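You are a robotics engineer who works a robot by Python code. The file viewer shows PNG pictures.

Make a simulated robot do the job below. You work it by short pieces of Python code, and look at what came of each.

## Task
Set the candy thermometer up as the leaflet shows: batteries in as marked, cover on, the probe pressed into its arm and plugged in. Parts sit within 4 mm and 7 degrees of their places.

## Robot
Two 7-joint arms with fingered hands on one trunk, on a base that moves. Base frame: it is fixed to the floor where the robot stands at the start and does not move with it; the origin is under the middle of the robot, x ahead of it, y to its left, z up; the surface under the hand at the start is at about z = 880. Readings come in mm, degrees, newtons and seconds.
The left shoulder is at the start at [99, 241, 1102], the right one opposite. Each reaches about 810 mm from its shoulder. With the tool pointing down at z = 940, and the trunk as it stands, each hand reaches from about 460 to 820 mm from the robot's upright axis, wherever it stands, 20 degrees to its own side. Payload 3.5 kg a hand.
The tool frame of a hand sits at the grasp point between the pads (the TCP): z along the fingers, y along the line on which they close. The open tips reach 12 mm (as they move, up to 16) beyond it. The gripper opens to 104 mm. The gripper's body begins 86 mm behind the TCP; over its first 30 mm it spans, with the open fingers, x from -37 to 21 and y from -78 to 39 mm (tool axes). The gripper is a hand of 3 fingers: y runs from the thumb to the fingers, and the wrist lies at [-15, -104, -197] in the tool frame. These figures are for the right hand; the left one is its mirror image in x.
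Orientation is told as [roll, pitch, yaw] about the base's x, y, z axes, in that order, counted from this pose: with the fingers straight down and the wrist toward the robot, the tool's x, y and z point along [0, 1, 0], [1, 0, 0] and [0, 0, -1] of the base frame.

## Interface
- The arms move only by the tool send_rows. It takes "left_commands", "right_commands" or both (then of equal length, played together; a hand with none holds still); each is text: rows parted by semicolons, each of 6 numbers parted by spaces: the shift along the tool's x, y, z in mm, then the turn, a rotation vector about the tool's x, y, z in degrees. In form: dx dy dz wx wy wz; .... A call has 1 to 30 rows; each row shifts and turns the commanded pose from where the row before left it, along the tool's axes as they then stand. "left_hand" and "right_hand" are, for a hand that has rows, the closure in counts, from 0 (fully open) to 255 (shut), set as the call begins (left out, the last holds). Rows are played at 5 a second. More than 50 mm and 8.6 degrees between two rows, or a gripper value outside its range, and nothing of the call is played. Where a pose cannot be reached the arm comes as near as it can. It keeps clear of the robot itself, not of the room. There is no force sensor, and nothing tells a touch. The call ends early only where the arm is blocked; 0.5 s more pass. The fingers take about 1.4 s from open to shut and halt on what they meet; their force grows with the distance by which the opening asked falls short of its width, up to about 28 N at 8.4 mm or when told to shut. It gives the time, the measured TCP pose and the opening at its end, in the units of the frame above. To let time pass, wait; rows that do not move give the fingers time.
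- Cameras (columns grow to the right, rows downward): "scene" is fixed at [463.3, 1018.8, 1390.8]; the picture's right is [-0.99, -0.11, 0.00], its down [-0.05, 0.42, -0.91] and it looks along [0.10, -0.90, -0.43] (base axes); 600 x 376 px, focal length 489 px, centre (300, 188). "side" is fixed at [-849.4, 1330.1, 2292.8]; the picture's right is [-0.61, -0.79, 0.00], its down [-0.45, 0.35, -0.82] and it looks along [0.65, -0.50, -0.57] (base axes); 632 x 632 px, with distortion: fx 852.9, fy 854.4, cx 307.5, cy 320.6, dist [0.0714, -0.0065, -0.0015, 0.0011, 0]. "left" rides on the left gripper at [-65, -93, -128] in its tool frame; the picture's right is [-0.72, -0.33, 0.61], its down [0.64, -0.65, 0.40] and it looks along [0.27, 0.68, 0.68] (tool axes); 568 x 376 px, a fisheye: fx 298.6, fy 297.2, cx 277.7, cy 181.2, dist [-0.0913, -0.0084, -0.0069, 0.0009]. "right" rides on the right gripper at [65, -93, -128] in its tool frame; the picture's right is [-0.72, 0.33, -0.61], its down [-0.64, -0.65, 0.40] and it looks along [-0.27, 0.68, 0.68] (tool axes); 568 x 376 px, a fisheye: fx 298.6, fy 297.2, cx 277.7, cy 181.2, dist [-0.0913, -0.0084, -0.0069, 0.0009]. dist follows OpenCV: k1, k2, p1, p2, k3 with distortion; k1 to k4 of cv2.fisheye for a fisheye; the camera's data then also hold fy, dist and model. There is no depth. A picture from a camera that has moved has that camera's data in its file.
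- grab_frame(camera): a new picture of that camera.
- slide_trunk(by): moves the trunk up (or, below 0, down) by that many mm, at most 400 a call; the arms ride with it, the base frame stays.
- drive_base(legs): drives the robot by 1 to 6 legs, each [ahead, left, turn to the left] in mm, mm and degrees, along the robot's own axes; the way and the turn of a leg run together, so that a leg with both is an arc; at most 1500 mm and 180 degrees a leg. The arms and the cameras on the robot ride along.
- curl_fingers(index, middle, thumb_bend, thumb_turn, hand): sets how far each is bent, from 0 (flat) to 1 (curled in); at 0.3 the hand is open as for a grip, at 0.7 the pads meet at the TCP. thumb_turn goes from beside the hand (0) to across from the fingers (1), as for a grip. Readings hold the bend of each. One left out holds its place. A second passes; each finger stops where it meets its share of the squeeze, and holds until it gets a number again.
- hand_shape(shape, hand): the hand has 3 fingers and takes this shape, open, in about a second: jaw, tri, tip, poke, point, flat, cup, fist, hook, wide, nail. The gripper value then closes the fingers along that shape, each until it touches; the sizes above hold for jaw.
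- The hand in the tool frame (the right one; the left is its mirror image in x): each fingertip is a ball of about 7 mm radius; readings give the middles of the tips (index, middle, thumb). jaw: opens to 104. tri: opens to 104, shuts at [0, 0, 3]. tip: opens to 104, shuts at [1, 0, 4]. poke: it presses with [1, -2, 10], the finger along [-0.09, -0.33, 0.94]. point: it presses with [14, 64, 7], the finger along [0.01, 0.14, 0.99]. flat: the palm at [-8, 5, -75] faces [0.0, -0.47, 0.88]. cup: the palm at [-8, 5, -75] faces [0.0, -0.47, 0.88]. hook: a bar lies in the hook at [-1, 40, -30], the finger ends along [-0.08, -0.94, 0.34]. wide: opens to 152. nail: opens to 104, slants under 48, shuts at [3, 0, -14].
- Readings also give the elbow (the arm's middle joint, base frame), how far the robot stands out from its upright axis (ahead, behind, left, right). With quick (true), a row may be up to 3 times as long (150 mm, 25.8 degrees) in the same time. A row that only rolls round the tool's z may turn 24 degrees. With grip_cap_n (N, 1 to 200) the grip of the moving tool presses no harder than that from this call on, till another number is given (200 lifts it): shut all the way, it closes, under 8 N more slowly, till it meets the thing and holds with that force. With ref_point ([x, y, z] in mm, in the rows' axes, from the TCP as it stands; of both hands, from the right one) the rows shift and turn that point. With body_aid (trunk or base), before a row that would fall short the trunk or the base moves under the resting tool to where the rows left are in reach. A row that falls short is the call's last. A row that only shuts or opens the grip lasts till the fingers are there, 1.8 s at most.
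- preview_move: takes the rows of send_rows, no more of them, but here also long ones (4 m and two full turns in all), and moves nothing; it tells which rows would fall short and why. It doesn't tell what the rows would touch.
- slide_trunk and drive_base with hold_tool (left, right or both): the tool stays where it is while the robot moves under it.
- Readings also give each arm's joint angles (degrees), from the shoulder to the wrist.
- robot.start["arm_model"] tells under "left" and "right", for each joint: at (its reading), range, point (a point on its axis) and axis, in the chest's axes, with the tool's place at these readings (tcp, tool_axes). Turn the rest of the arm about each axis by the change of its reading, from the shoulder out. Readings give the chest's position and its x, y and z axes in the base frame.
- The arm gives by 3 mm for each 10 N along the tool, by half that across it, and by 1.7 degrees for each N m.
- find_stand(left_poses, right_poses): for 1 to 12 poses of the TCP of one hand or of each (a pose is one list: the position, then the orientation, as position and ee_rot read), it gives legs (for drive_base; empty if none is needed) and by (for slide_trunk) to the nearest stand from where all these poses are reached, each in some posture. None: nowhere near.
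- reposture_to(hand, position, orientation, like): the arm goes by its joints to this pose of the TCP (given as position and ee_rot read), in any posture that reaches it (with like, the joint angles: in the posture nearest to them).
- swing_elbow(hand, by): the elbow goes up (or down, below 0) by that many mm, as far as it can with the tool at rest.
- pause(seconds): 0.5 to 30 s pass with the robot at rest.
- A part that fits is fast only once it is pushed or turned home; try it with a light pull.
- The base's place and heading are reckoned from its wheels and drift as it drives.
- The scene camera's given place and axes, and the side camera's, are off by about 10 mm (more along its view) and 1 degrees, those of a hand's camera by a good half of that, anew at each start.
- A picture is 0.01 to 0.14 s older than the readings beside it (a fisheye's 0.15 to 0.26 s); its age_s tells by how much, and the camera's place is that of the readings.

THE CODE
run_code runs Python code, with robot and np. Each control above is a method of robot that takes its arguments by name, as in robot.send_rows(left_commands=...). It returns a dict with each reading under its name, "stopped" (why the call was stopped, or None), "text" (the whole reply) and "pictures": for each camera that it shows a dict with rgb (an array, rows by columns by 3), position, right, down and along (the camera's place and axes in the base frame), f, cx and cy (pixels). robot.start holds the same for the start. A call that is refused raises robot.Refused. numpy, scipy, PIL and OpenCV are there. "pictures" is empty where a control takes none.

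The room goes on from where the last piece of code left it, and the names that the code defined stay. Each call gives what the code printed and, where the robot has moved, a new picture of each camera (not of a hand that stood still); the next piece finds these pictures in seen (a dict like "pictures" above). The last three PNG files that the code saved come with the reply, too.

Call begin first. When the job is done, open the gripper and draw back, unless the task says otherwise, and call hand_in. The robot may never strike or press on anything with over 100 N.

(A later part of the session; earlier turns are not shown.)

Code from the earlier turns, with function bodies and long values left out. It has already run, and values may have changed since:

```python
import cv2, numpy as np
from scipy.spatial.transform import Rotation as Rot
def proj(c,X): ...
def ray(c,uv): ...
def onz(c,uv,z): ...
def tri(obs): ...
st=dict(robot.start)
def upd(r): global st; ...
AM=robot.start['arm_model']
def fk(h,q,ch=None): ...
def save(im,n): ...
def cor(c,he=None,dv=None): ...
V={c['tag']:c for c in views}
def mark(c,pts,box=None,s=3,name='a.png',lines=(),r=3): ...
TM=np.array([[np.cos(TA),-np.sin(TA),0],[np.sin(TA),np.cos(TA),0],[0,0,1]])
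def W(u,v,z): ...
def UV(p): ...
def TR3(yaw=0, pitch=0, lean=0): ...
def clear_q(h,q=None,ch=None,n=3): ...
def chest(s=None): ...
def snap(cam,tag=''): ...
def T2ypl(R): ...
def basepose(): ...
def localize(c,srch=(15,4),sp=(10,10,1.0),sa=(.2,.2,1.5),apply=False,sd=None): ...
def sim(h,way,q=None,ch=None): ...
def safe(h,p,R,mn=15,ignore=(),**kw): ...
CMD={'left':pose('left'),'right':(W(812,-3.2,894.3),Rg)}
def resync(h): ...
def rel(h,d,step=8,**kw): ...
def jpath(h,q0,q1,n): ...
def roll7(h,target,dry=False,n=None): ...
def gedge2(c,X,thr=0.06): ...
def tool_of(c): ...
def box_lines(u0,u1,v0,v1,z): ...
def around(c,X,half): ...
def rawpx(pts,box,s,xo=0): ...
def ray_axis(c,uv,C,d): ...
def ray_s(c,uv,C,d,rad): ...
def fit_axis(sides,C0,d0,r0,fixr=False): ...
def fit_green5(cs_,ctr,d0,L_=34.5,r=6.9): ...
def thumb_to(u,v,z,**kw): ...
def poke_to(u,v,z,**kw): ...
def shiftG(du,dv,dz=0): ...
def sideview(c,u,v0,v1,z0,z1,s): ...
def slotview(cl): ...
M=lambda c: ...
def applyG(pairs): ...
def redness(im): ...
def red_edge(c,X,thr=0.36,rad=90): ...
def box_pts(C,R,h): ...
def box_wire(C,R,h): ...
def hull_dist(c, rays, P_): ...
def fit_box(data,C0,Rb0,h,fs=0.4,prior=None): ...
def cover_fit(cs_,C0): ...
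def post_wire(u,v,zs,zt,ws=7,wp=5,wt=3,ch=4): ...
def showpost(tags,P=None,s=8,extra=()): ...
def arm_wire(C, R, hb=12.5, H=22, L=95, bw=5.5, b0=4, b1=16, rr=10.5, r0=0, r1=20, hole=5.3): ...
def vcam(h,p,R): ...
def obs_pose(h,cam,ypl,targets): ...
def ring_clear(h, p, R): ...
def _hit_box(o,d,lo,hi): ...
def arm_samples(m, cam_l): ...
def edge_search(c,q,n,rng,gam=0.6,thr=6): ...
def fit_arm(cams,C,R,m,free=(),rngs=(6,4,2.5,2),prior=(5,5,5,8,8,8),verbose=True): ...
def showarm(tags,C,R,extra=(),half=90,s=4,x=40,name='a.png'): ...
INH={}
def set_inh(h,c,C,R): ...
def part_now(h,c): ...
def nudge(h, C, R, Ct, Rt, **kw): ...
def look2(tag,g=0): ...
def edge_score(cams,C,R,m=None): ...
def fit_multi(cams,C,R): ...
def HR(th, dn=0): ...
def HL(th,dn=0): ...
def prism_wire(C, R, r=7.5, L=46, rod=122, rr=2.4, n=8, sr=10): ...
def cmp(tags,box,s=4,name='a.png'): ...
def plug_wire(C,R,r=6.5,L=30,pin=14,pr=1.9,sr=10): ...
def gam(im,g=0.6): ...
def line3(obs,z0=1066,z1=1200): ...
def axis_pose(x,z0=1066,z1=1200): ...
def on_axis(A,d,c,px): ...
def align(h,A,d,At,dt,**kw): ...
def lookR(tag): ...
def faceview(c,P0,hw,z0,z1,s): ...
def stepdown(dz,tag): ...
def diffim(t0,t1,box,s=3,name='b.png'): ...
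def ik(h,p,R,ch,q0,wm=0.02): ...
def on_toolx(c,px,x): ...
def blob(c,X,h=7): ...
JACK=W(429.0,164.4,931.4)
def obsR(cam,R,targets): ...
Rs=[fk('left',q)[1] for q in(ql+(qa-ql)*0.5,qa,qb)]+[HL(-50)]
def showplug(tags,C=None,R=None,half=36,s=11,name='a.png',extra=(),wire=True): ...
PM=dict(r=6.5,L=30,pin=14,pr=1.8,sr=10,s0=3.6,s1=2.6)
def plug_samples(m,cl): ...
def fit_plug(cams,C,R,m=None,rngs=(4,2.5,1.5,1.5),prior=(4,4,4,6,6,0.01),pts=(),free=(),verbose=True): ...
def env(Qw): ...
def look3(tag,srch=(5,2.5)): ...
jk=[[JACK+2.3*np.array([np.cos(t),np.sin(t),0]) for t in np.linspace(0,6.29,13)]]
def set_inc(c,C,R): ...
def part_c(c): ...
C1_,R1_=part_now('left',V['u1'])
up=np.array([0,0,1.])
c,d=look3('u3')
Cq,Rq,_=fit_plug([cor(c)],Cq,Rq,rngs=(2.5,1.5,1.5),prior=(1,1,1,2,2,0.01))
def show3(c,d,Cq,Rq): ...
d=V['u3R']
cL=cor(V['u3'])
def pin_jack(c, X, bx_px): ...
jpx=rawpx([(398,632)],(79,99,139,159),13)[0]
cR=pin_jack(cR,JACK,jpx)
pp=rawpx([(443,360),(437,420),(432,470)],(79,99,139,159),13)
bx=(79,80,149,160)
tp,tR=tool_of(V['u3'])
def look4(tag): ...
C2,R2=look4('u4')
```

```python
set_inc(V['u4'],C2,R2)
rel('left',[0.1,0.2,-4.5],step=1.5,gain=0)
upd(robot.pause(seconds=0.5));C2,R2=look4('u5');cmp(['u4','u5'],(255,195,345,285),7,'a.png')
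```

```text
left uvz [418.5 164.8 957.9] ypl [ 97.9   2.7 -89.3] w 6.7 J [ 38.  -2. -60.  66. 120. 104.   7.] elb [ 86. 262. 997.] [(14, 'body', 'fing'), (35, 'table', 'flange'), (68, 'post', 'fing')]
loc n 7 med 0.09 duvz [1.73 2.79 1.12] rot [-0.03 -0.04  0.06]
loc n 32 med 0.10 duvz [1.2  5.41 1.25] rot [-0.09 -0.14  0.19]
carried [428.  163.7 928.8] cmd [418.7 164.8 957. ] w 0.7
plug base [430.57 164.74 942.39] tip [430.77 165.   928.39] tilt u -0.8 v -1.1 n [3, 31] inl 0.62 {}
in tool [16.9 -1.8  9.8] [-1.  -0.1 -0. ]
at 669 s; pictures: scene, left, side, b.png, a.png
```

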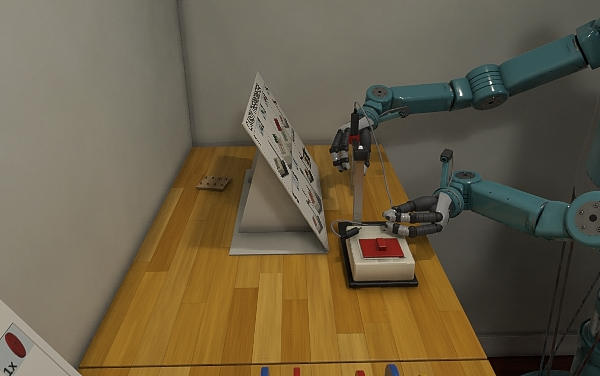

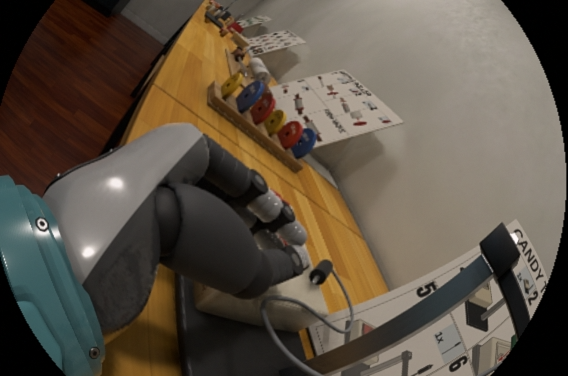

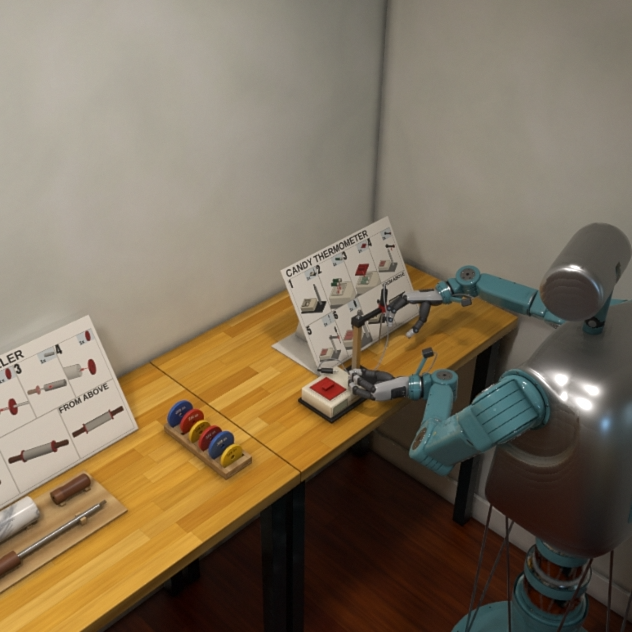

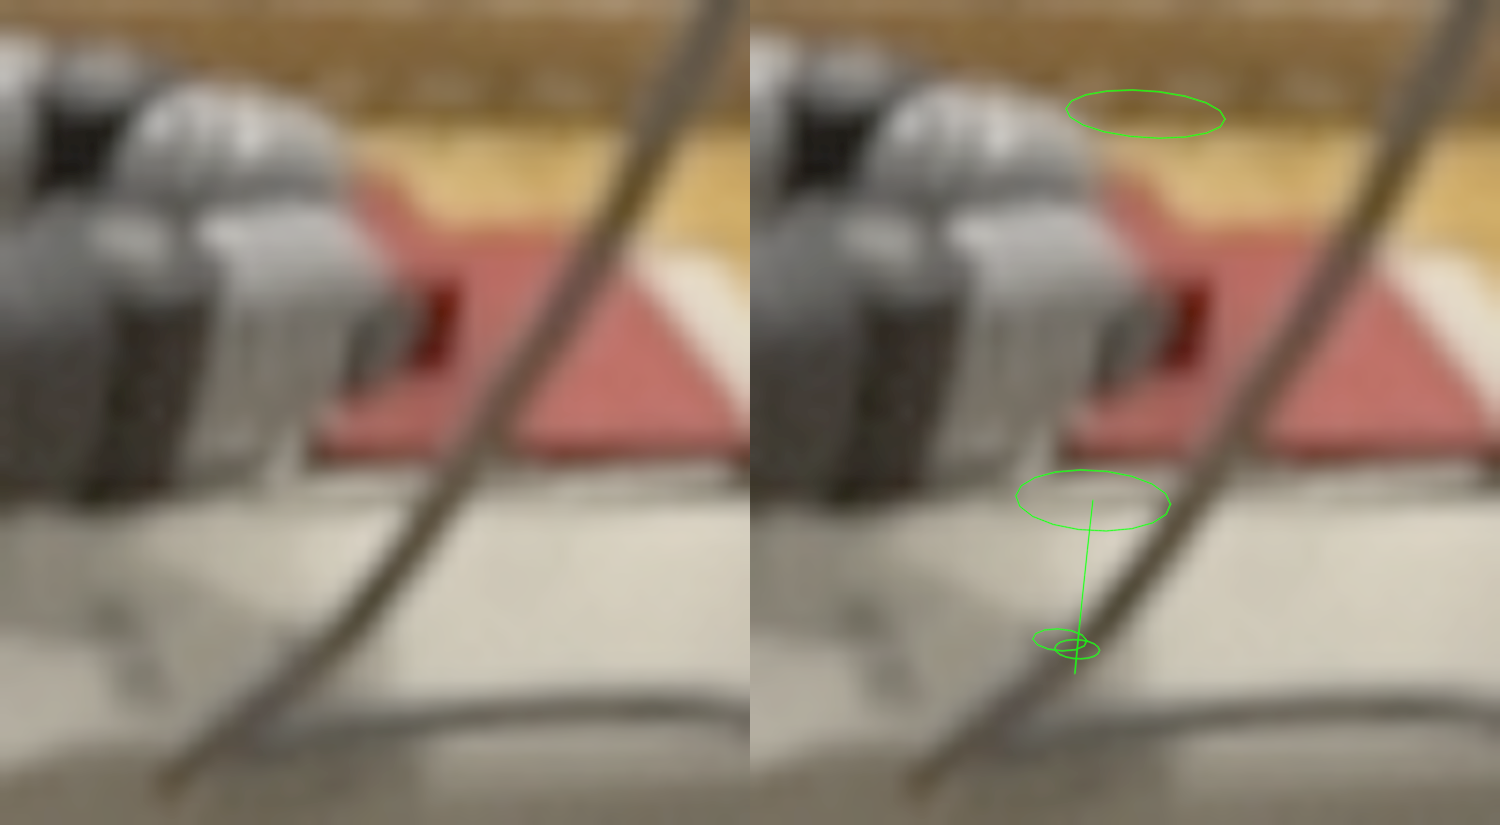

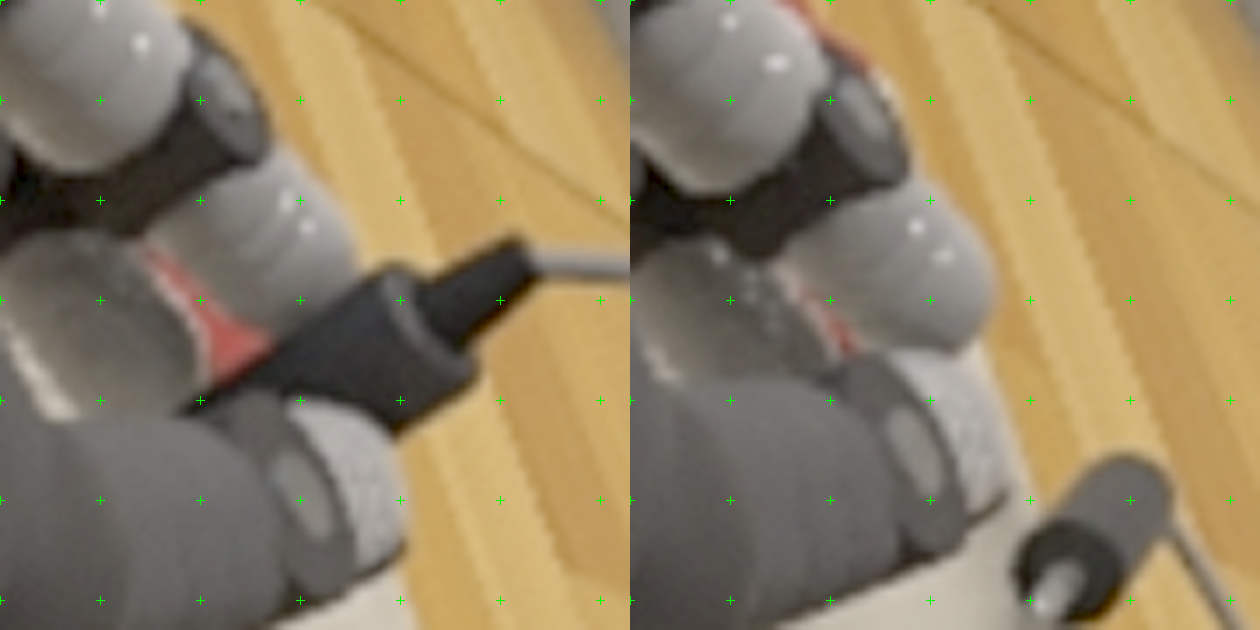

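```python
import inspect
upd(robot.pause(seconds=1.0))
cs=snap('scene','s_p0');cd=snap('side','d_p0');cl=snap('left','l_p0');cr=snap('right','r_p0')
a=mark(cor(cs),[],box=around(cor(cs),W(460,170,935),80),s=6,name=None);save(a,'a.png')
save(cv2.resize(gam(cl['rgb']),None,fx=2,fy=2,interpolation=cv2.INTER_CUBIC),'b.png')
save(cv2.resize(gam(cr['rgb']),None,fx=2,fy=2,interpolation=cv2.INTER_CUBIC),'c.png')
```

```text
at 670 s; pictures: scene, side, a.png, b.png, c.png
```

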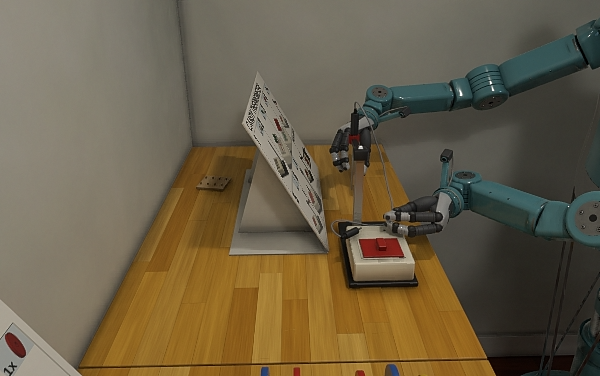

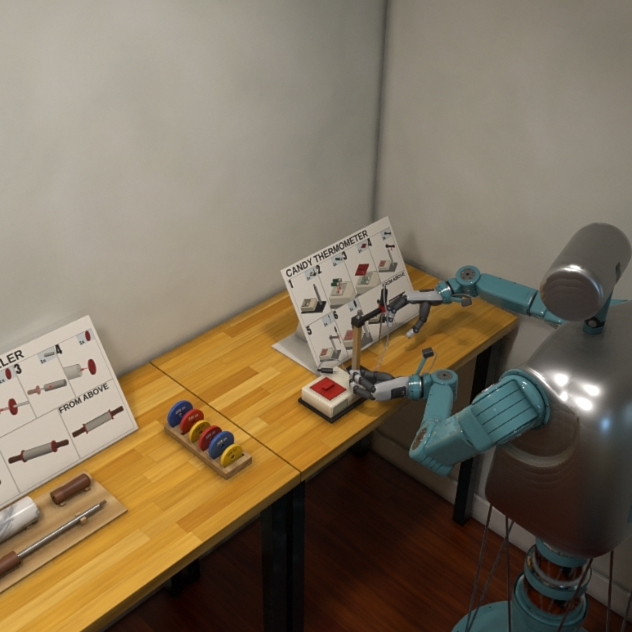

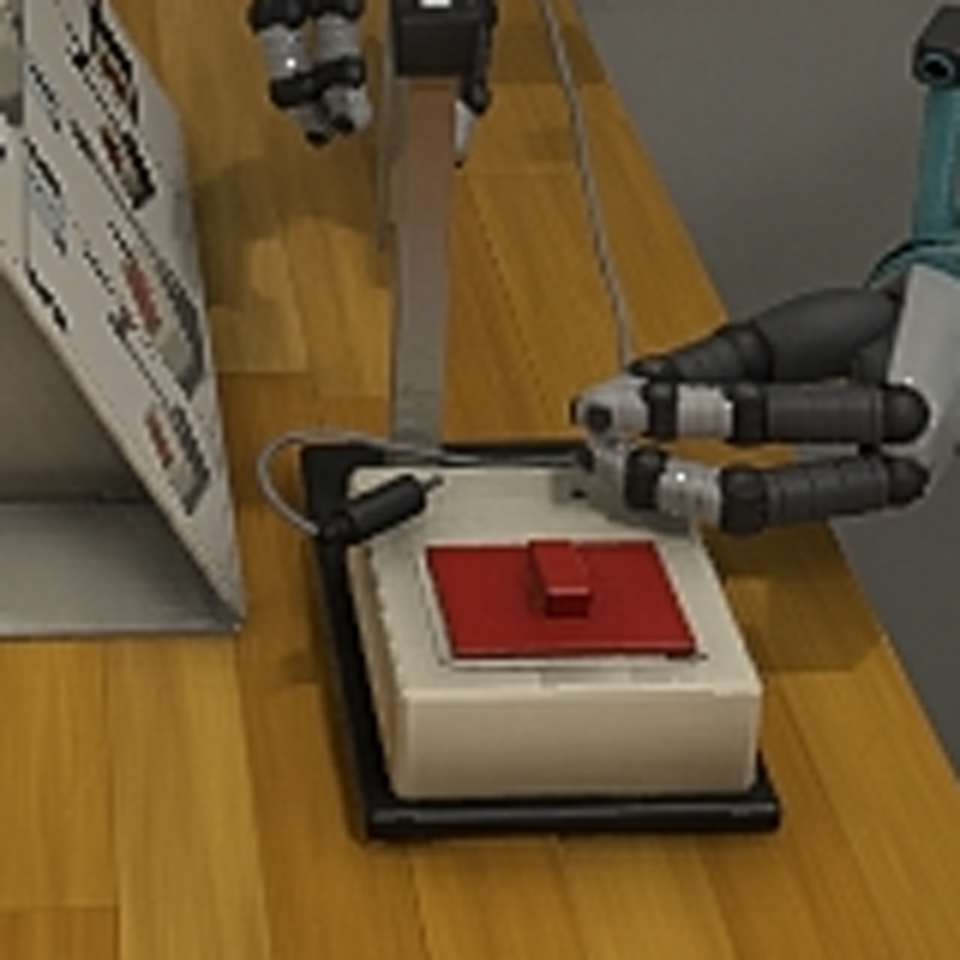

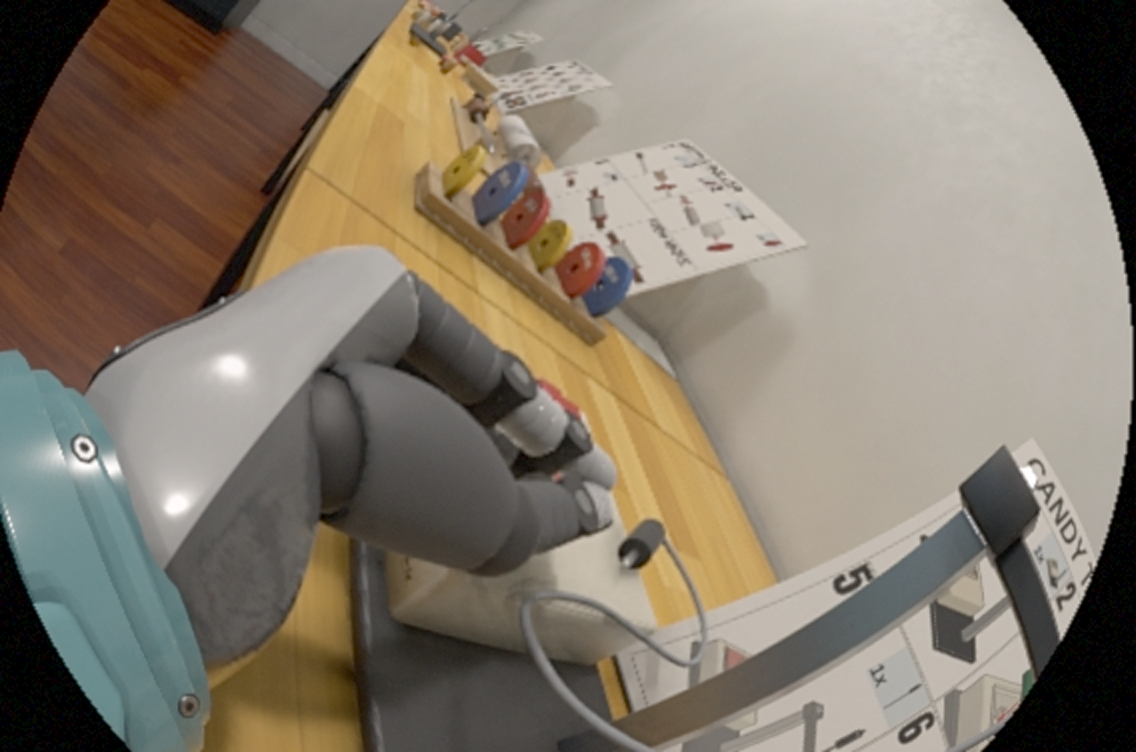

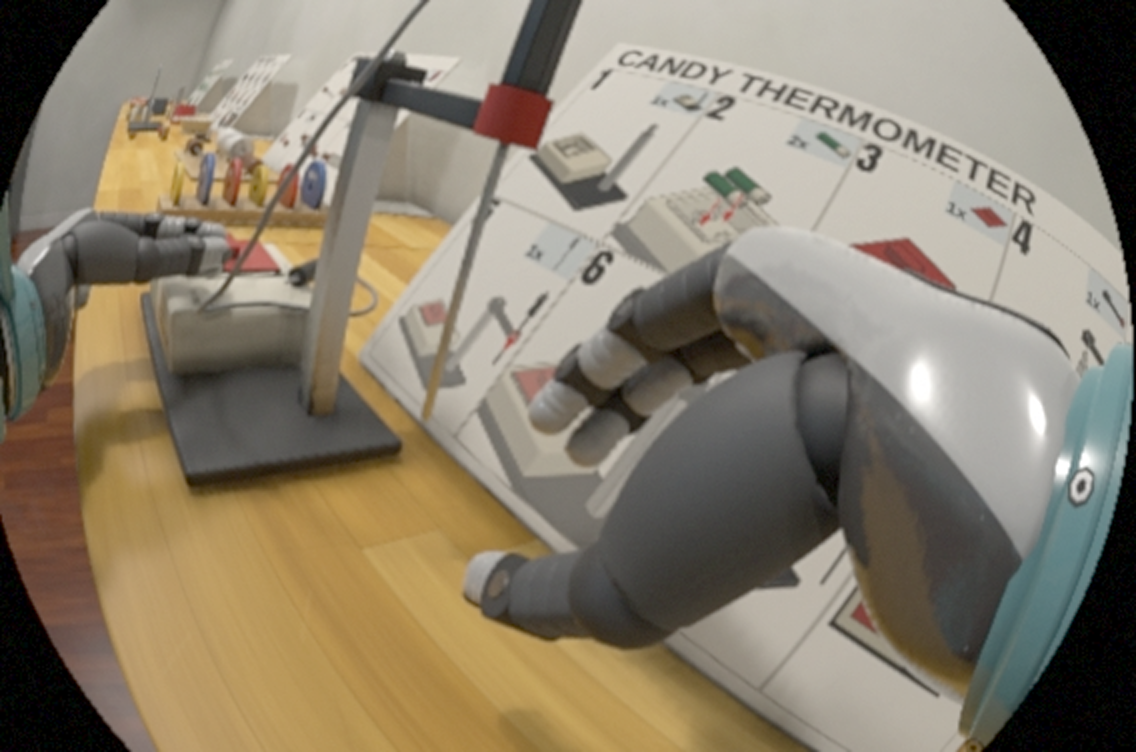

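```python
dvl=localize(cl,srch=(10,3),sp=(5,5,1));dvr=localize(cr,srch=(10,3),sp=(5,5,1))
X0=W(482,165,938)
for c,n,hf,s in((cl,'a.png',50,9),(cr,'b.png',50,9),(cs,'c.png',40,11)):
    b=around(cor(c),X0,hf);print(n,b,s)
    im=mark(cor(c),[JACK],box=b,s=s,name=None);save(gam(im),n)
```

```text
loc n 7 med 0.09 duvz [1.79 2.8  1.16] rot [-0.04 -0.06  0.04]
loc n 32 med 0.10 duvz [1.19 5.4  1.24] rot [-0.1  -0.14  0.19]
a.png (269, 236, 369, 336) 9
b.png (99, 91, 199, 191) 9
c.png (316, 186, 396, 266) 11
at 670 s; pictures: a.png, b.png, c.png
```

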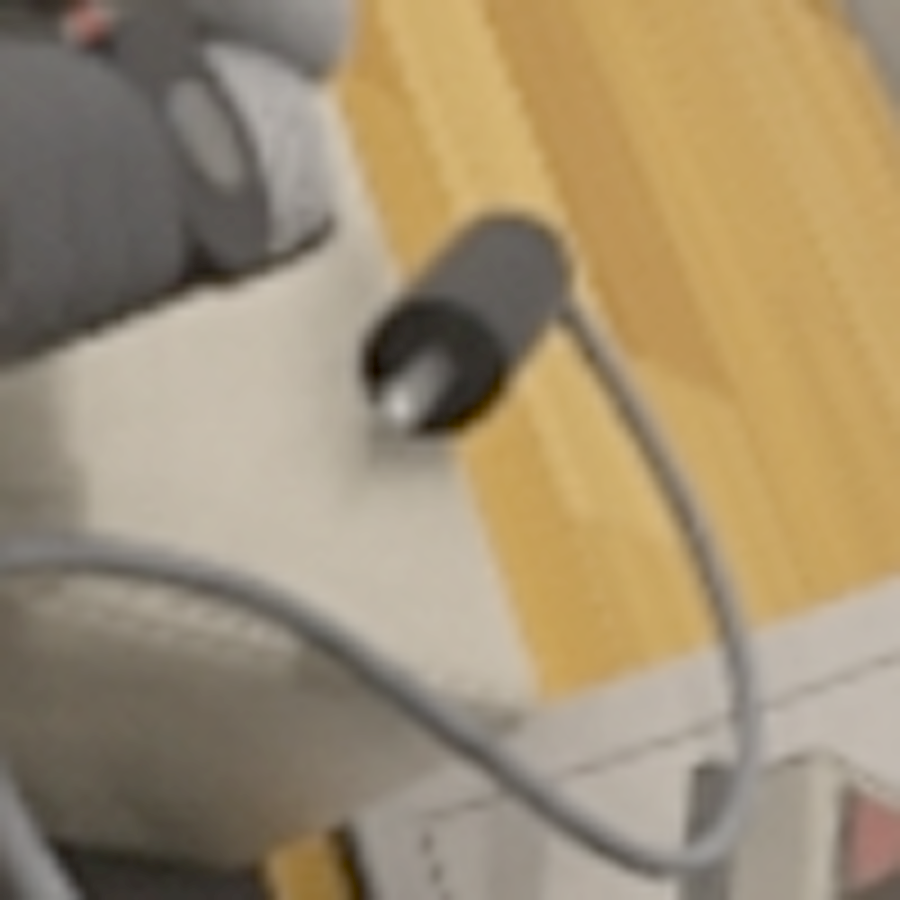

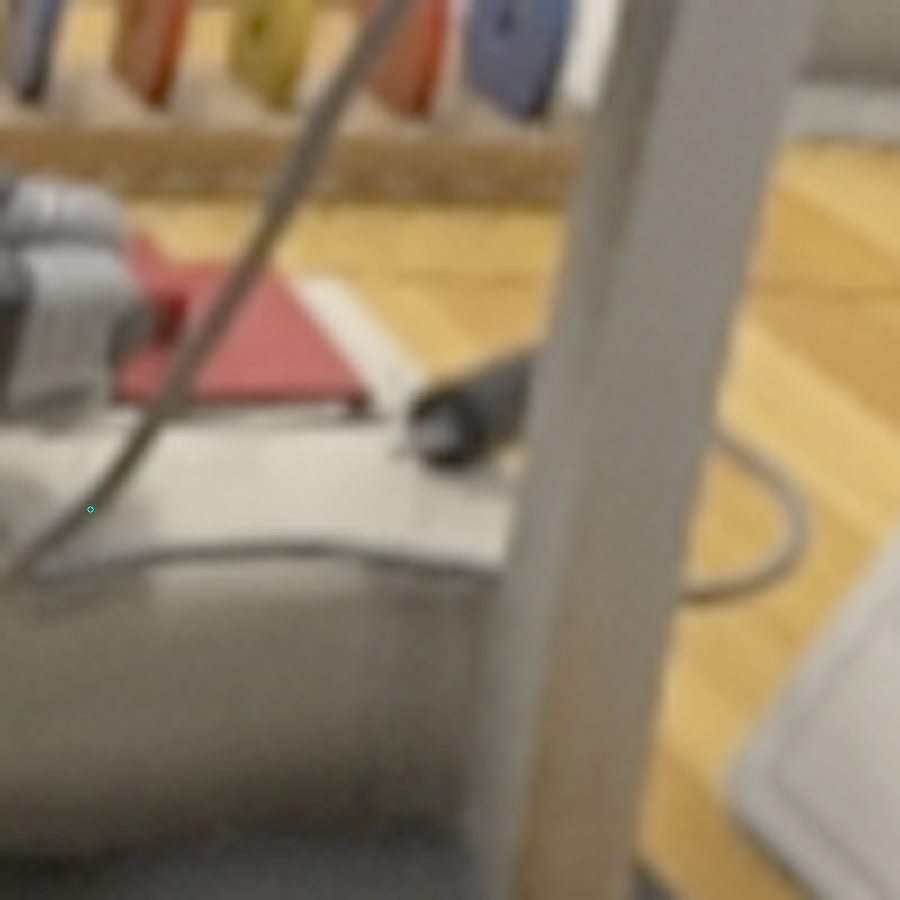

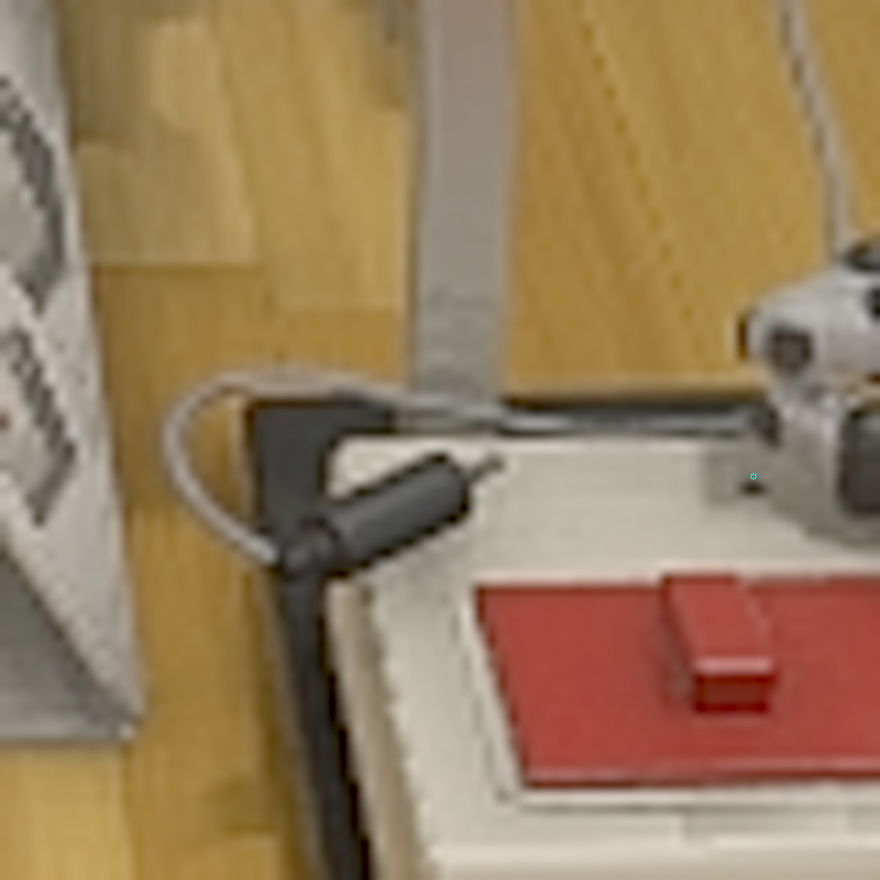

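```python
L_,R_,S_=cor(cl),cor(cr),cor(cs)
bl,br,bs=(269,236,369,336),(99,91,199,191),(316,186,396,266)
tl=rawpx([(400,405),(435,365)],bl,9);tr_=rawpx([(425,438),(447,428)],br,9);ts=rawpx([(498,462),(455,480),(330,545),(285,560)],bs,11)
off=proj(S_,JACK)[0]-rawpx([(752,486)],bs,11)[0];print(off)
for i in range(2):
    X,e=tri([(L_,tl[i]),(R_,tr_[i])]);print(UV(X),e)
    X,e=tri([(L_,tl[i]),(R_,tr_[i]),(S_,ts[i]+off)]);print(UV(X),e)
for p in ts:print(UV(onz(S_,p+off,938)))
print(PM)
```

```text
[ 0.1 -0.9]
[479.1 171.6 937.1] [1.269741628191853, 0.8245090652593978]
[475.2 168.1 939.1] [1.5177004298850936, 2.1267777542523034, 0.9538193529068973]
[484.6 176.7 937.6] [0.0012898542530660859, 0.0008464735617884265]
[482.2 174.3 939. ] [0.9319412786411905, 1.0378726414461505, 0.44487448917471784]
[473.1 166.2 938. ]
[481.2 172.  938. ]
[504.3 192.7 938. ]
[512.2 197.2 938. ]
{'r': 6.4, 'L': 30, 'pin': 14, 'pr': 1.6, 'sr': 10, 's0': 3.6, 's1': 2.5}
at 670 s; pictures: none, as the robot has not moved
```

```python
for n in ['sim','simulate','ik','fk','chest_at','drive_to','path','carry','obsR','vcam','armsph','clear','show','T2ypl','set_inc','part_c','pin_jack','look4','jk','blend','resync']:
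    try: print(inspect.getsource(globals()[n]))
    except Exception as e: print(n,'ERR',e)
print({h:[j['range'] for j in robot.start['arm_model'][h]['joints']] if 'joints' in robot.start['arm_model'][h] else None for h in('left','right')})
# cord loop
pl=rawpx([(565,310),(600,360),(640,420),(680,495),(715,580),(742,670),(750,740),(742,810),(715,855),(680,865),(620,845),(560,808),(480,752),(400,692),(320,632),(240,592),(150,562),(60,548),(0,553)],bl,9)
ps=[p+off for p in rawpx([(278,555),(240,532),(205,502),(180,468),(171,438),(180,410),(205,390),(240,380),(290,380),(340,388),(400,402),(460,412),(520,420),(600,423),(680,423),(740,418)],bs,11)]
pl=np.array(pl);dl=np.concatenate([np.linspace(pl[i],pl[i+1],20,endpoint=False) for i in range(len(pl)-1)])
for p in ps:
    res=[(sum(e),X) for X,e in (tri([(L_,q),(S_,p)]) for q in dl)]
    e=np.array([r[0] for r in res]);idx=[i for i in range(len(e)) if e[i]<1.5 and e[i]==e[max(0,i-15):i+16].min()]
    print(p,[(i,UV(res[i][1]).round(1).tolist(),round(e[i],2)) for i in idx])
```

```text
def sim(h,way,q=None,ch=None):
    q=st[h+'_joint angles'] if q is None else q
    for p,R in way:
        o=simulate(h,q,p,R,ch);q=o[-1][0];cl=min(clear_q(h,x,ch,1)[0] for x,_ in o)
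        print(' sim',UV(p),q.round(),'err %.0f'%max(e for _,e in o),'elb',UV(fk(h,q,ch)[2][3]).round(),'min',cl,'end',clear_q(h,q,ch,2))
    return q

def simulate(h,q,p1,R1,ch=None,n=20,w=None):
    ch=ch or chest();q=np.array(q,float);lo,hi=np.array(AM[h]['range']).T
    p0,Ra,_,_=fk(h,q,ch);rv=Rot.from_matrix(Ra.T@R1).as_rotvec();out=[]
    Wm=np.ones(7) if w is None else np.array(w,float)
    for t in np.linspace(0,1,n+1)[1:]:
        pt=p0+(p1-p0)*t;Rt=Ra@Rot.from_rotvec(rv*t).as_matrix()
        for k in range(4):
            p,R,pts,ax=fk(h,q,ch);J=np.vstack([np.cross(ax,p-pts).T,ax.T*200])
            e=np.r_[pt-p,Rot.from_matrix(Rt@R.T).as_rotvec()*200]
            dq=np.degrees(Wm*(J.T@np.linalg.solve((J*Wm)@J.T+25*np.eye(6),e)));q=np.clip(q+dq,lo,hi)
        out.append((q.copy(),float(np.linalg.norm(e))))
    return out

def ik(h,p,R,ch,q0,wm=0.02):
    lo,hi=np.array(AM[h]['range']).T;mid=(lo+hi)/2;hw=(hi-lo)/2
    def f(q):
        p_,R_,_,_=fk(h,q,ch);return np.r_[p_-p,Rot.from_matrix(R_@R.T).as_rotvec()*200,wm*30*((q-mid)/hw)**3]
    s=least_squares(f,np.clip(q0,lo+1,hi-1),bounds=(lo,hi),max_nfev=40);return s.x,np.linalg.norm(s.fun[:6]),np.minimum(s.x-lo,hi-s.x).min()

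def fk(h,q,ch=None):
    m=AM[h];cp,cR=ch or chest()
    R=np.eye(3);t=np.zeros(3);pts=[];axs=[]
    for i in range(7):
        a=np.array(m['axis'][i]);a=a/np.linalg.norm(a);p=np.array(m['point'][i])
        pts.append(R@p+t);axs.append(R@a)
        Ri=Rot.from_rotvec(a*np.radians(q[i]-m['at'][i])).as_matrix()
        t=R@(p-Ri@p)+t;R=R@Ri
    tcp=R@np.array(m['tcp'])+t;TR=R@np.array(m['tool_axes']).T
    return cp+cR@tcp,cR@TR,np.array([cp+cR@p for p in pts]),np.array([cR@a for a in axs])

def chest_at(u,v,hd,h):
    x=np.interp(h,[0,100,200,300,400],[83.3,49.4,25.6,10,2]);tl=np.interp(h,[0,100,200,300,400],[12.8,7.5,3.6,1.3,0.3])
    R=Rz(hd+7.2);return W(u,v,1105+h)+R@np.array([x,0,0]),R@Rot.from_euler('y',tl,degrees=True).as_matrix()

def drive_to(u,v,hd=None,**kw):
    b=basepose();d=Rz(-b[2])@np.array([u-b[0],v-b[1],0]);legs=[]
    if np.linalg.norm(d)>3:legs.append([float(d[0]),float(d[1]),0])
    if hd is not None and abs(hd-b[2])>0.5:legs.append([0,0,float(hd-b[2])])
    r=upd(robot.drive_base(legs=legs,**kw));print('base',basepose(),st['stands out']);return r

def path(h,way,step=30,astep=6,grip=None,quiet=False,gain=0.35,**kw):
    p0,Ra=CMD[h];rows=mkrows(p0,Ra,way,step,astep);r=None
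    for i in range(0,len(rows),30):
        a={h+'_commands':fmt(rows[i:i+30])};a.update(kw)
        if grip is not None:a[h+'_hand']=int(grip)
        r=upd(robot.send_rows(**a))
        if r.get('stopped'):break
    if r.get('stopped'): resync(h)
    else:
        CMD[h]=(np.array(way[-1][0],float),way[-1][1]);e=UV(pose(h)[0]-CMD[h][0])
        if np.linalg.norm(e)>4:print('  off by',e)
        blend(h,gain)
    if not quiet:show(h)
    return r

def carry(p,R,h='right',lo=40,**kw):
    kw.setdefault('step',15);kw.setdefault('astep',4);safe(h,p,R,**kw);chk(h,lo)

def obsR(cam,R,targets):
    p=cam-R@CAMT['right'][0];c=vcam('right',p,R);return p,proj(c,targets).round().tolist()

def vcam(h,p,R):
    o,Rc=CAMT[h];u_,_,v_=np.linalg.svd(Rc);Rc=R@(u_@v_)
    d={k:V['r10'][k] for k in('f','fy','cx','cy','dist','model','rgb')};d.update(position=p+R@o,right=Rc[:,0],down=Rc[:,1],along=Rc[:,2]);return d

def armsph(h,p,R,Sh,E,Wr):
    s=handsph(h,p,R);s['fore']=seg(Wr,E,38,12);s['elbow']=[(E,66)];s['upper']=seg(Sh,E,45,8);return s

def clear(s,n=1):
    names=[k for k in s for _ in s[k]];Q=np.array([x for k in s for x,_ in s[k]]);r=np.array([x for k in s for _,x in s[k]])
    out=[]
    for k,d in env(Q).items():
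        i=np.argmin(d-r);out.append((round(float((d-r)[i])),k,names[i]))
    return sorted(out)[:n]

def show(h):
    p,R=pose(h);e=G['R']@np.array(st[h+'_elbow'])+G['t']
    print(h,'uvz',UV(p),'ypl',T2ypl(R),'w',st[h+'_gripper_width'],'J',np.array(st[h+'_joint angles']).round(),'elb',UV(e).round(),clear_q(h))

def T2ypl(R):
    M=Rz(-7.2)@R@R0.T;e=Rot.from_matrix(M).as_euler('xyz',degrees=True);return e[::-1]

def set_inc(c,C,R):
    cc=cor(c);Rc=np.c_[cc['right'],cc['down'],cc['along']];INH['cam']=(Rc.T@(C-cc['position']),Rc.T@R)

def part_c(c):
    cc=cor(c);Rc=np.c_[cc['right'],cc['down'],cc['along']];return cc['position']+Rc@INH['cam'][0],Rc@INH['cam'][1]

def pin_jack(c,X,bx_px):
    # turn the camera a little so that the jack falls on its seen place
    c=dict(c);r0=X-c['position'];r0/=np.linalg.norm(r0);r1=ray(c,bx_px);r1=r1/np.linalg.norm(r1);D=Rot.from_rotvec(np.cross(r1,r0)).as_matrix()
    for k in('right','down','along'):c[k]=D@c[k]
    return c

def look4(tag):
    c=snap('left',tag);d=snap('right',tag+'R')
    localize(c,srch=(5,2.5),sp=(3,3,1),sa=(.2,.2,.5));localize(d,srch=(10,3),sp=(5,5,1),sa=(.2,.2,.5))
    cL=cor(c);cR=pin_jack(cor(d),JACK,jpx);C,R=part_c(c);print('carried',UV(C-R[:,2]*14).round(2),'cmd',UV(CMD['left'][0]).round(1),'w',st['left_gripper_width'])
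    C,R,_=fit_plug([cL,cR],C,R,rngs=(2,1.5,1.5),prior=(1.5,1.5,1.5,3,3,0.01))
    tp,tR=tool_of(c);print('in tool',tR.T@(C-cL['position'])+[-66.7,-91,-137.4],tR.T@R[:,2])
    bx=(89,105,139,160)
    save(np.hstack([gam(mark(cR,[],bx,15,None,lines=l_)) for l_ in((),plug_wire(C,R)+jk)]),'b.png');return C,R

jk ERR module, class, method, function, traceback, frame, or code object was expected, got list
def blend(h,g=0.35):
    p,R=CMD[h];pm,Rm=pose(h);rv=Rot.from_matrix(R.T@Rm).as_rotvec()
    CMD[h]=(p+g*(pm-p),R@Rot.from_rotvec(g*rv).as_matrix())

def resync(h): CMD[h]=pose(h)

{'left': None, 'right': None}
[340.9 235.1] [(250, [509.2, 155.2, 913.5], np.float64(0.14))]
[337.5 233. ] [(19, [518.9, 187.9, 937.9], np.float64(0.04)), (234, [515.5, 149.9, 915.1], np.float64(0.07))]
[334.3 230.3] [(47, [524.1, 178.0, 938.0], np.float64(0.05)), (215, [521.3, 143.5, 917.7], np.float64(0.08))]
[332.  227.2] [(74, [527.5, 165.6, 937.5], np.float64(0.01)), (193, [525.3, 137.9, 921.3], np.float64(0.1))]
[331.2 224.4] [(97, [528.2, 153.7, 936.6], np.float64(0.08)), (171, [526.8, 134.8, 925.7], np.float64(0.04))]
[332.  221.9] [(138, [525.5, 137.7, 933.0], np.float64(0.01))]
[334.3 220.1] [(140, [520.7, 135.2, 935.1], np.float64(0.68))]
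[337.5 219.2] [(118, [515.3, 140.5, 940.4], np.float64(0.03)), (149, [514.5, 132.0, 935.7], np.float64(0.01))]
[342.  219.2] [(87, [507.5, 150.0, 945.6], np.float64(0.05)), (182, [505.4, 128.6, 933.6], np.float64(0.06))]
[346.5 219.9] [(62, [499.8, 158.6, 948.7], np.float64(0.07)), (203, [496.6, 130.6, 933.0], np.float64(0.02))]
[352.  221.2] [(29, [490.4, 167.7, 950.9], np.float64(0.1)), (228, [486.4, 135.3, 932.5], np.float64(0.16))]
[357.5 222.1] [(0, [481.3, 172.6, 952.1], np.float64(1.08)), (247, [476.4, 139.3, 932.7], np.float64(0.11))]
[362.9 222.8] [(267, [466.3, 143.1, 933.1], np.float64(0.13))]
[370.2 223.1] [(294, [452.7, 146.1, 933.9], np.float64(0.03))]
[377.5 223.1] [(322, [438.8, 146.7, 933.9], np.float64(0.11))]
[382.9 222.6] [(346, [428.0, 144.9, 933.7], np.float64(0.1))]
at 670 s; pictures: none, as the robot has not moved
```

```python
print(AM['left']['range'],AM['right']['range']);print(basepose(),UV(chest()[0]))
print([T2ypl(R).round() for R in Rs])
rng=np.random.default_rng(0)
def allik(h,p,R,ch=None,n=14):
    ch=ch or chest();lo,hi=np.array(AM[h]['range']).T;out=[]
    for k in range(n):
        q0=np.array(st[h+'_joint angles']) if k==0 else lo+(hi-lo)*rng.uniform(.15,.85,7)
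        q,e,m=ik(h,p,R,ch,q0)
        if e<2 and not any(np.abs(q-o[0]).max()<25 for o in out):out.append((q,m))
    for q,m in out:print('   ',q.round(),'margin %.0f'%m,'elb',UV(fk(h,q,ch)[2][3]).round(),clear_q(h,q,ch,2))
    return out
PC=W(528,160,938)
for ypl in((0,-15,0),(0,-30,0),(-15,-20,0),(0,-20,-20)):
    print('left',ypl);allik('left',PC,TR3(*ypl))
for th in(30,45,60):
    print('right',th);allik('right',JACK+[0,0,25],HR(th,10))
```

```text
[[-66.0, 170.0], [-23.0, 147.0], [-147.0, 147.0], [2.0, 144.0], [-164.0, 164.0], [-115.0, 115.0], [-172.0, 172.0]] [[-66.0, 170.0], [-23.0, 147.0], [-147.0, 147.0], [2.0, 144.0], [-164.0, 164.0], [-115.0, 115.0], [-172.0, 172.0]]
[-165.8   85.9   -6.2] [-129.    79.6 1243.7]
[array([-47., -20., -33.]), array([-40., -14., -65.]), array([  1.,  -9., -86.]), array([ 40.,   0., -90.])]
left (0, -15, 0)
    [  44.   -8.   -7.   73.  164.   62. -163.] margin 0 elb [ 118.  250. 1025.] [(18, 'leaf', 'fing'), (23, 'body', 'fing')]
    [ 74.  24. -81.  73.  22. -59.  71.] margin 47 elb [ 194.  384. 1139.] [(18, 'leaf', 'fing'), (23, 'body', 'fing')]
    [  70.   23.  -75.   73. -160.   60. -113.] margin 4 elb [ 189.  381. 1125.] [(18, 'leaf', 'fing'), (23, 'body', 'fing')]
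    [ 44. -15.   3.  73. -22. -59.   9.] margin 8 elb [ 109.  219. 1029.] [(18, 'leaf', 'fing'), (23, 'body', 'fing')]
    [  95.   21. -118.   73. -144.   48.  -85.] margin 20 elb [ 215.  367. 1226.] [(18, 'leaf', 'fing'), (23, 'body', 'fing')]
    [ 57.  16. -49.  73.   8. -64.  50.] margin 39 elb [ 164.  355. 1071.] [(18, 'leaf', 'fing'), (23, 'body', 'fing')]
left (0, -30, 0)
    [  42.   11.  -35.   80.  163.   53. -131.] margin 1 elb [ 115.  337. 1014.] [(10, 'body', 'fing'), (30, 'post', 'palm')]
    [ 43.  12. -37.  80. -17. -53.  51.] margin 35 elb [ 118.  342. 1017.] [(10, 'body', 'fing'), (30, 'post', 'palm')]
    [ 68.  26. -83.  80.  -2. -59.  87.] margin 49 elb [ 179.  397. 1114.] [(10, 'body', 'fing'), (30, 'post', 'palm')]
    [ 34. -11.  -5.  80. -25. -44.  18.] margin 12 elb [ 74. 241. 994.] [(10, 'body', 'fing'), (30, 'post', 'palm')]
    [ 101.   14. -140.   80. -164.   54.  -49.] margin 0 elb [ 219.  339. 1249.] [(10, 'body', 'fing'), (30, 'post', 'palm')]
left (-15, -20, 0)
    [ 59.  26. -58.  77.  19. -47.  44.] margin 49 elb [ 161.  401. 1084.] [(19, 'body', 'fing'), (23, 'leaf', 'fing')]
    [  73.   31.  -83.   77. -157.   42. -116.] margin 7 elb [ 183.  417. 1140.] [(19, 'body', 'fing'), (23, 'leaf', 'fing')]
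left (0, -20, -20)
    [  68.   33.  -78.   77. -161.   36.  -99.] margin 3 elb [ 170.  432. 1122.] [(17, 'body', 'fing'), (21, 'leaf', 'fing')]
    [ 40.  10. -19.  77.  14. -48.  28.] margin 33 elb [ 113.  339. 1012.] [(17, 'body', 'fing'), (21, 'leaf', 'fing')]
    [ 66.  33. -75.  77.  19. -37.  79.] margin 56 elb [ 167.  431. 1116.] [(17, 'body', 'fing'), (21, 'leaf', 'fing')]
    [ 51.  26. -48.  77.  19. -42.  55.] margin 49 elb [ 142.  405. 1059.] [(17, 'body', 'fing'), (21, 'leaf', 'fing')]
right 30
    [ 41. -16. -67.  57. 124.  65.  -6.] margin 7 elb [  48.  -70. 1018.] [(21, 'body', 'fing'), (38, 'post', 'fing')]
    [ 35. -19. -57.  57. -66. -59. 170.] margin 2 elb [  27.  -56. 1008.] [(21, 'body', 'fing'), (38, 'post', 'fing')]
right 45
    [ 39.  -7. -64.  69. 128.  47. -14.] margin 16 elb [  43. -120. 1000.] [(21, 'body', 'fing'), (24, 'post', 'fing')]
    [  67.   -4. -106.   69.  -24.  -67. -166.] margin 6 elb [ 127. -140. 1090.] [(21, 'body', 'fing'), (24, 'post', 'fing')]
    [ 32. -11. -52.  69. -60. -40. 159.] margin 12 elb [ 17. -98. 988.] [(21, 'body', 'fing'), (24, 'post', 'fing')]
right 60
    [ 42.   1. -64.  72. 137.  30. -18.] margin 24 elb [  55. -162. 1006.] [(9, 'post', 'fing'), (19, 'body', 'fing')]
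    [ 28. -11. -37.  72. -32. -17. 121.] margin 12 elb [   3. -102.  978.] [(9, 'post', 'fing'), (19, 'body', 'fing')]
    [  72.    3. -111.   72.  -31.  -50. -157.] margin 15 elb [ 137. -177. 1110.] [(9, 'post', 'fing'), (19, 'body', 'fing')]
at 670 s; pictures: none, as the robot has not moved
```

```python
resync('left');rel('left',[-3,8,30],step=10)
safe('left',W(390,280,1060),HL(-25,0),mn=15,step=25)
q0=np.array(st['left_joint angles'])
pA=W(450,260,1040);RA_=TR3(0,-20,-10)
sols=allik('left',pA,RA_)
for q1,m in sols:
    tr=[q0+(q1-q0)*t for t in np.linspace(0,1,21)]
    print(q1.round(),min(clear_q('left',q,None,1)[0] for q in tr),[UV(fk('left',q)[0]).round().tolist() for q in tr[::4]])
```

```text
left uvz [415.8 173.  985.5] ypl [ 98.    2.7 -89.2] w 0.2 J [ 38.   1. -58.  75. 120. 106.   0.] elb [ 87. 280. 995.] [(40, 'body', 'fing'), (62, 'table', 'flange'), (73, 'post', 'fing')]
left uvz [ 387.3  279.  1058. ] ypl [ 65.1   0.1 -90. ] w 0.2 J [ 28.  49. -55. 124. 136.  79.  -3.] elb [  36.  516. 1051.] [(122, 'body', 'fing'), (145, 'table', 'flange'), (187, 'beam', 'fing')]
    [ 49.  47. -40. 112.  26. -67.  55.] margin 32 elb [ 106.  504. 1097.] [(121, 'body', 'fing'), (142, 'beam', 'fing')]
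    [ 69.  56. -67. 112.  29. -60.  71.] margin 32 elb [ 117.  531. 1165.] [(121, 'body', 'fing'), (142, 'beam', 'fing')]
    [  79.   57.  -80.  112. -151.   57. -102.] margin 13 elb [ 121.  535. 1193.] [(121, 'body', 'fing'), (142, 'beam', 'fing')]
    [ 34.   6.   2. 112.   9. -82.  10.] margin 29 elb [ 85. 332. 991.] [(121, 'body', 'fing'), (142, 'beam', 'fing')]
[ 49.  47. -40. 112.  26. -67.  55.] (60, 'post', 'fing') [[389.0, 281.0, 1058.0], [376.0, 187.0, 1164.0], [332.0, 107.0, 1179.0], [329.0, 81.0, 1118.0], [384.0, 135.0, 1051.0], [450.0, 260.0, 1040.0]]
[ 69.  56. -67. 112.  29. -60.  71.] (62, 'beam', 'fing') [[389.0, 281.0, 1058.0], [374.0, 180.0, 1160.0], [323.0, 98.0, 1168.0], [313.0, 75.0, 1100.0], [368.0, 134.0, 1034.0], [450.0, 260.0, 1040.0]]
[  79.   57.  -80.  112. -151.   57. -102.] (50, 'body', 'fing') [[389.0, 281.0, 1058.0], [312.0, 222.0, 1247.0], [163.0, 134.0, 1250.0], [124.0, 98.0, 1098.0], [258.0, 154.0, 975.0], [450.0, 260.0, 1040.0]]
[ 34.   6.   2. 112.   9. -82.  10.] (97, 'post', 'fing') [[389.0, 281.0, 1058.0], [377.0, 178.0, 1201.0], [343.0, 105.0, 1249.0], [372.0, 81.0, 1213.0], [441.0, 142.0, 1136.0], [450.0, 260.0, 1040.0]]
at 673 s; pictures: scene, left, side
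```

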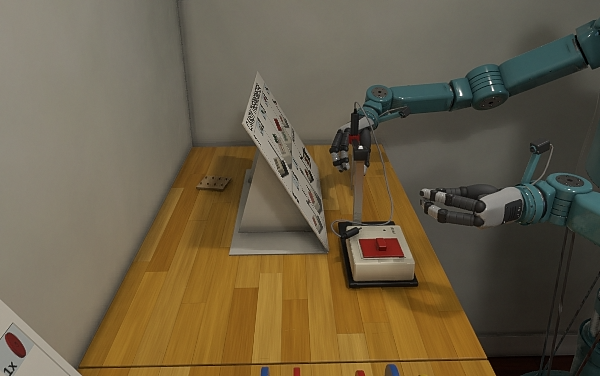

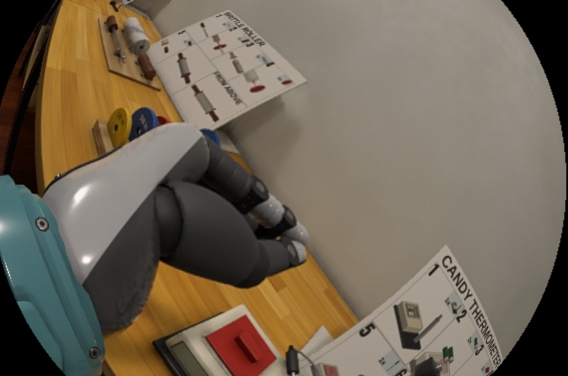

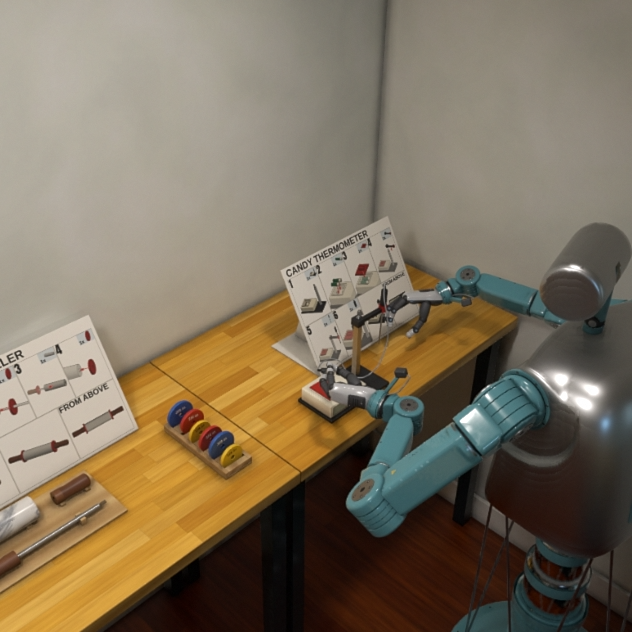

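```python
for P in (W(420,280,1070),W(450,300,1060)):
    q=sim('left',[(P,R) for R in Rs[::-1]]+[(P,TR3(-25,-20,-15)),(P,TR3(0,-20,-10)),(PC+[0,0,50],TR3(0,-20,-10)),(PC,TR3(0,-20,-10))]);print()
```

```text
sim [ 420.  280. 1070.] [ 32.  64. -53. 117. 138.  41.  14.] err 0 elb [  29.  566. 1112.] min (122, 'body', 'fing') end [(126, 'body', 'fing'), (139, 'table', 'flange')]
 sim [ 420.  280. 1070.] [ 62.  66. -80.  85.  29.  35. 124.] err 0 elb [  71.  564. 1162.] min (126, 'body', 'fing') end [(127, 'table', 'wrist'), (129, 'body', 'fing')]
 sim [ 420.  280. 1070.] [ 83.  38. -96.  29.  -4.  88. 138.] err 0 elb [ 181.  452. 1183.] min (128, 'table', 'wrist') end [(145, 'body', 'fing'), (165, 'beam', 'fing')]
 sim [ 420.  280. 1070.] [ 94.  55. -99.  67. -20.  57. 129.] err 0 elb [ 134.  527. 1232.] min (146, 'body', 'fing') end [(156, 'body', 'fing'), (161, 'beam', 'fing')]
 sim [ 420.  280. 1070.] [ 140.   55. -147.  107.  -49.    0.  172.] err 84 elb [  90.  539. 1352.] min (155, 'body', 'fing') end [(166, 'post', 'fing'), (168, 'beam', 'fing')]
 sim [ 420.  280. 1070.] [ 135.   51. -146.  120.   27.  -42.  113.] err 144 elb [ 109.  523. 1352.] min (153, 'body', 'fing') end [(153, 'body', 'fing'), (172, 'beam', 'fing')]
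 sim [528. 160. 988.] [ 109.   22. -135.   83.   28.  -37.  121.] err 0 elb [ 209.  380. 1290.] min (43, 'post', 'fing') end [(43, 'post', 'fing'), (45, 'beam', 'palm')]
 sim [528. 160. 938.] [ 101.   21. -134.   78.   21.  -37.  125.] err 0 elb [ 214.  374. 1251.] min (19, 'body', 'fing') end [(19, 'body', 'fing'), (22, 'leaf', 'fing')]

 sim [ 450.  300. 1060.] [ 34.  62. -52. 108. 135.  34.  18.] err 0 elb [  36.  561. 1108.] min (115, 'body', 'fing') end [(118, 'body', 'fing'), (124, 'table', 'flange')]
 sim [ 450.  300. 1060.] [ 66.  61. -85.  72.  27.  42. 130.] err 0 elb [  94.  548. 1158.] min (115, 'table', 'wrist') end [(116, 'table', 'wrist'), (129, 'body', 'fing')]
 sim [ 450.  300. 1060.] [  79.   16. -101.    2.    3.  114.  137.] err 195 elb [ 205.  341. 1152.] min (66, 'post', 'fing') end [(93, 'beam', 'fing'), (94, 'post', 'fing')]
 sim [ 450.  300. 1060.] [ -66.  -23. -147.    2. -164. -115.  172.] err 1110 elb [-361.  213. 1179.] min (27, 'beam', 'flange') end [(482, 'rwall', 'fing'), (504, 'table', 'upper')]
 sim [ 450.  300. 1060.] [ -66.  -23. -147.    2. -164. -115.  172.] err 1127 elb [-361.  213. 1179.] min (482, 'rwall', 'fing') end [(482, 'rwall', 'fing'), (504, 'table', 'upper')]
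 sim [ 450.  300. 1060.] [ -66.  -23. -147.    2. -164. -115.  172.] err 1141 elb [-361.  213. 1179.] min (482, 'rwall', 'fing') end [(482, 'rwall', 'fing'), (504, 'table', 'upper')]
 sim [528. 160. 988.] [ -66.  -23. -147.    2. -164. -115.  172.] err 1200 elb [-361.  213. 1179.] min (482, 'rwall', 'fing') end [(482, 'rwall', 'fing'), (504, 'table', 'upper')]
 sim [528. 160. 938.] [ -66.  -23. -147.    2. -164. -115.  172.] err 1212 elb [-361.  213. 1179.] min (482, 'rwall', 'fing') end [(482, 'rwall', 'fing'), (504, 'table', 'upper')]
at 673 s; pictures: none, as the robot has not moved
```

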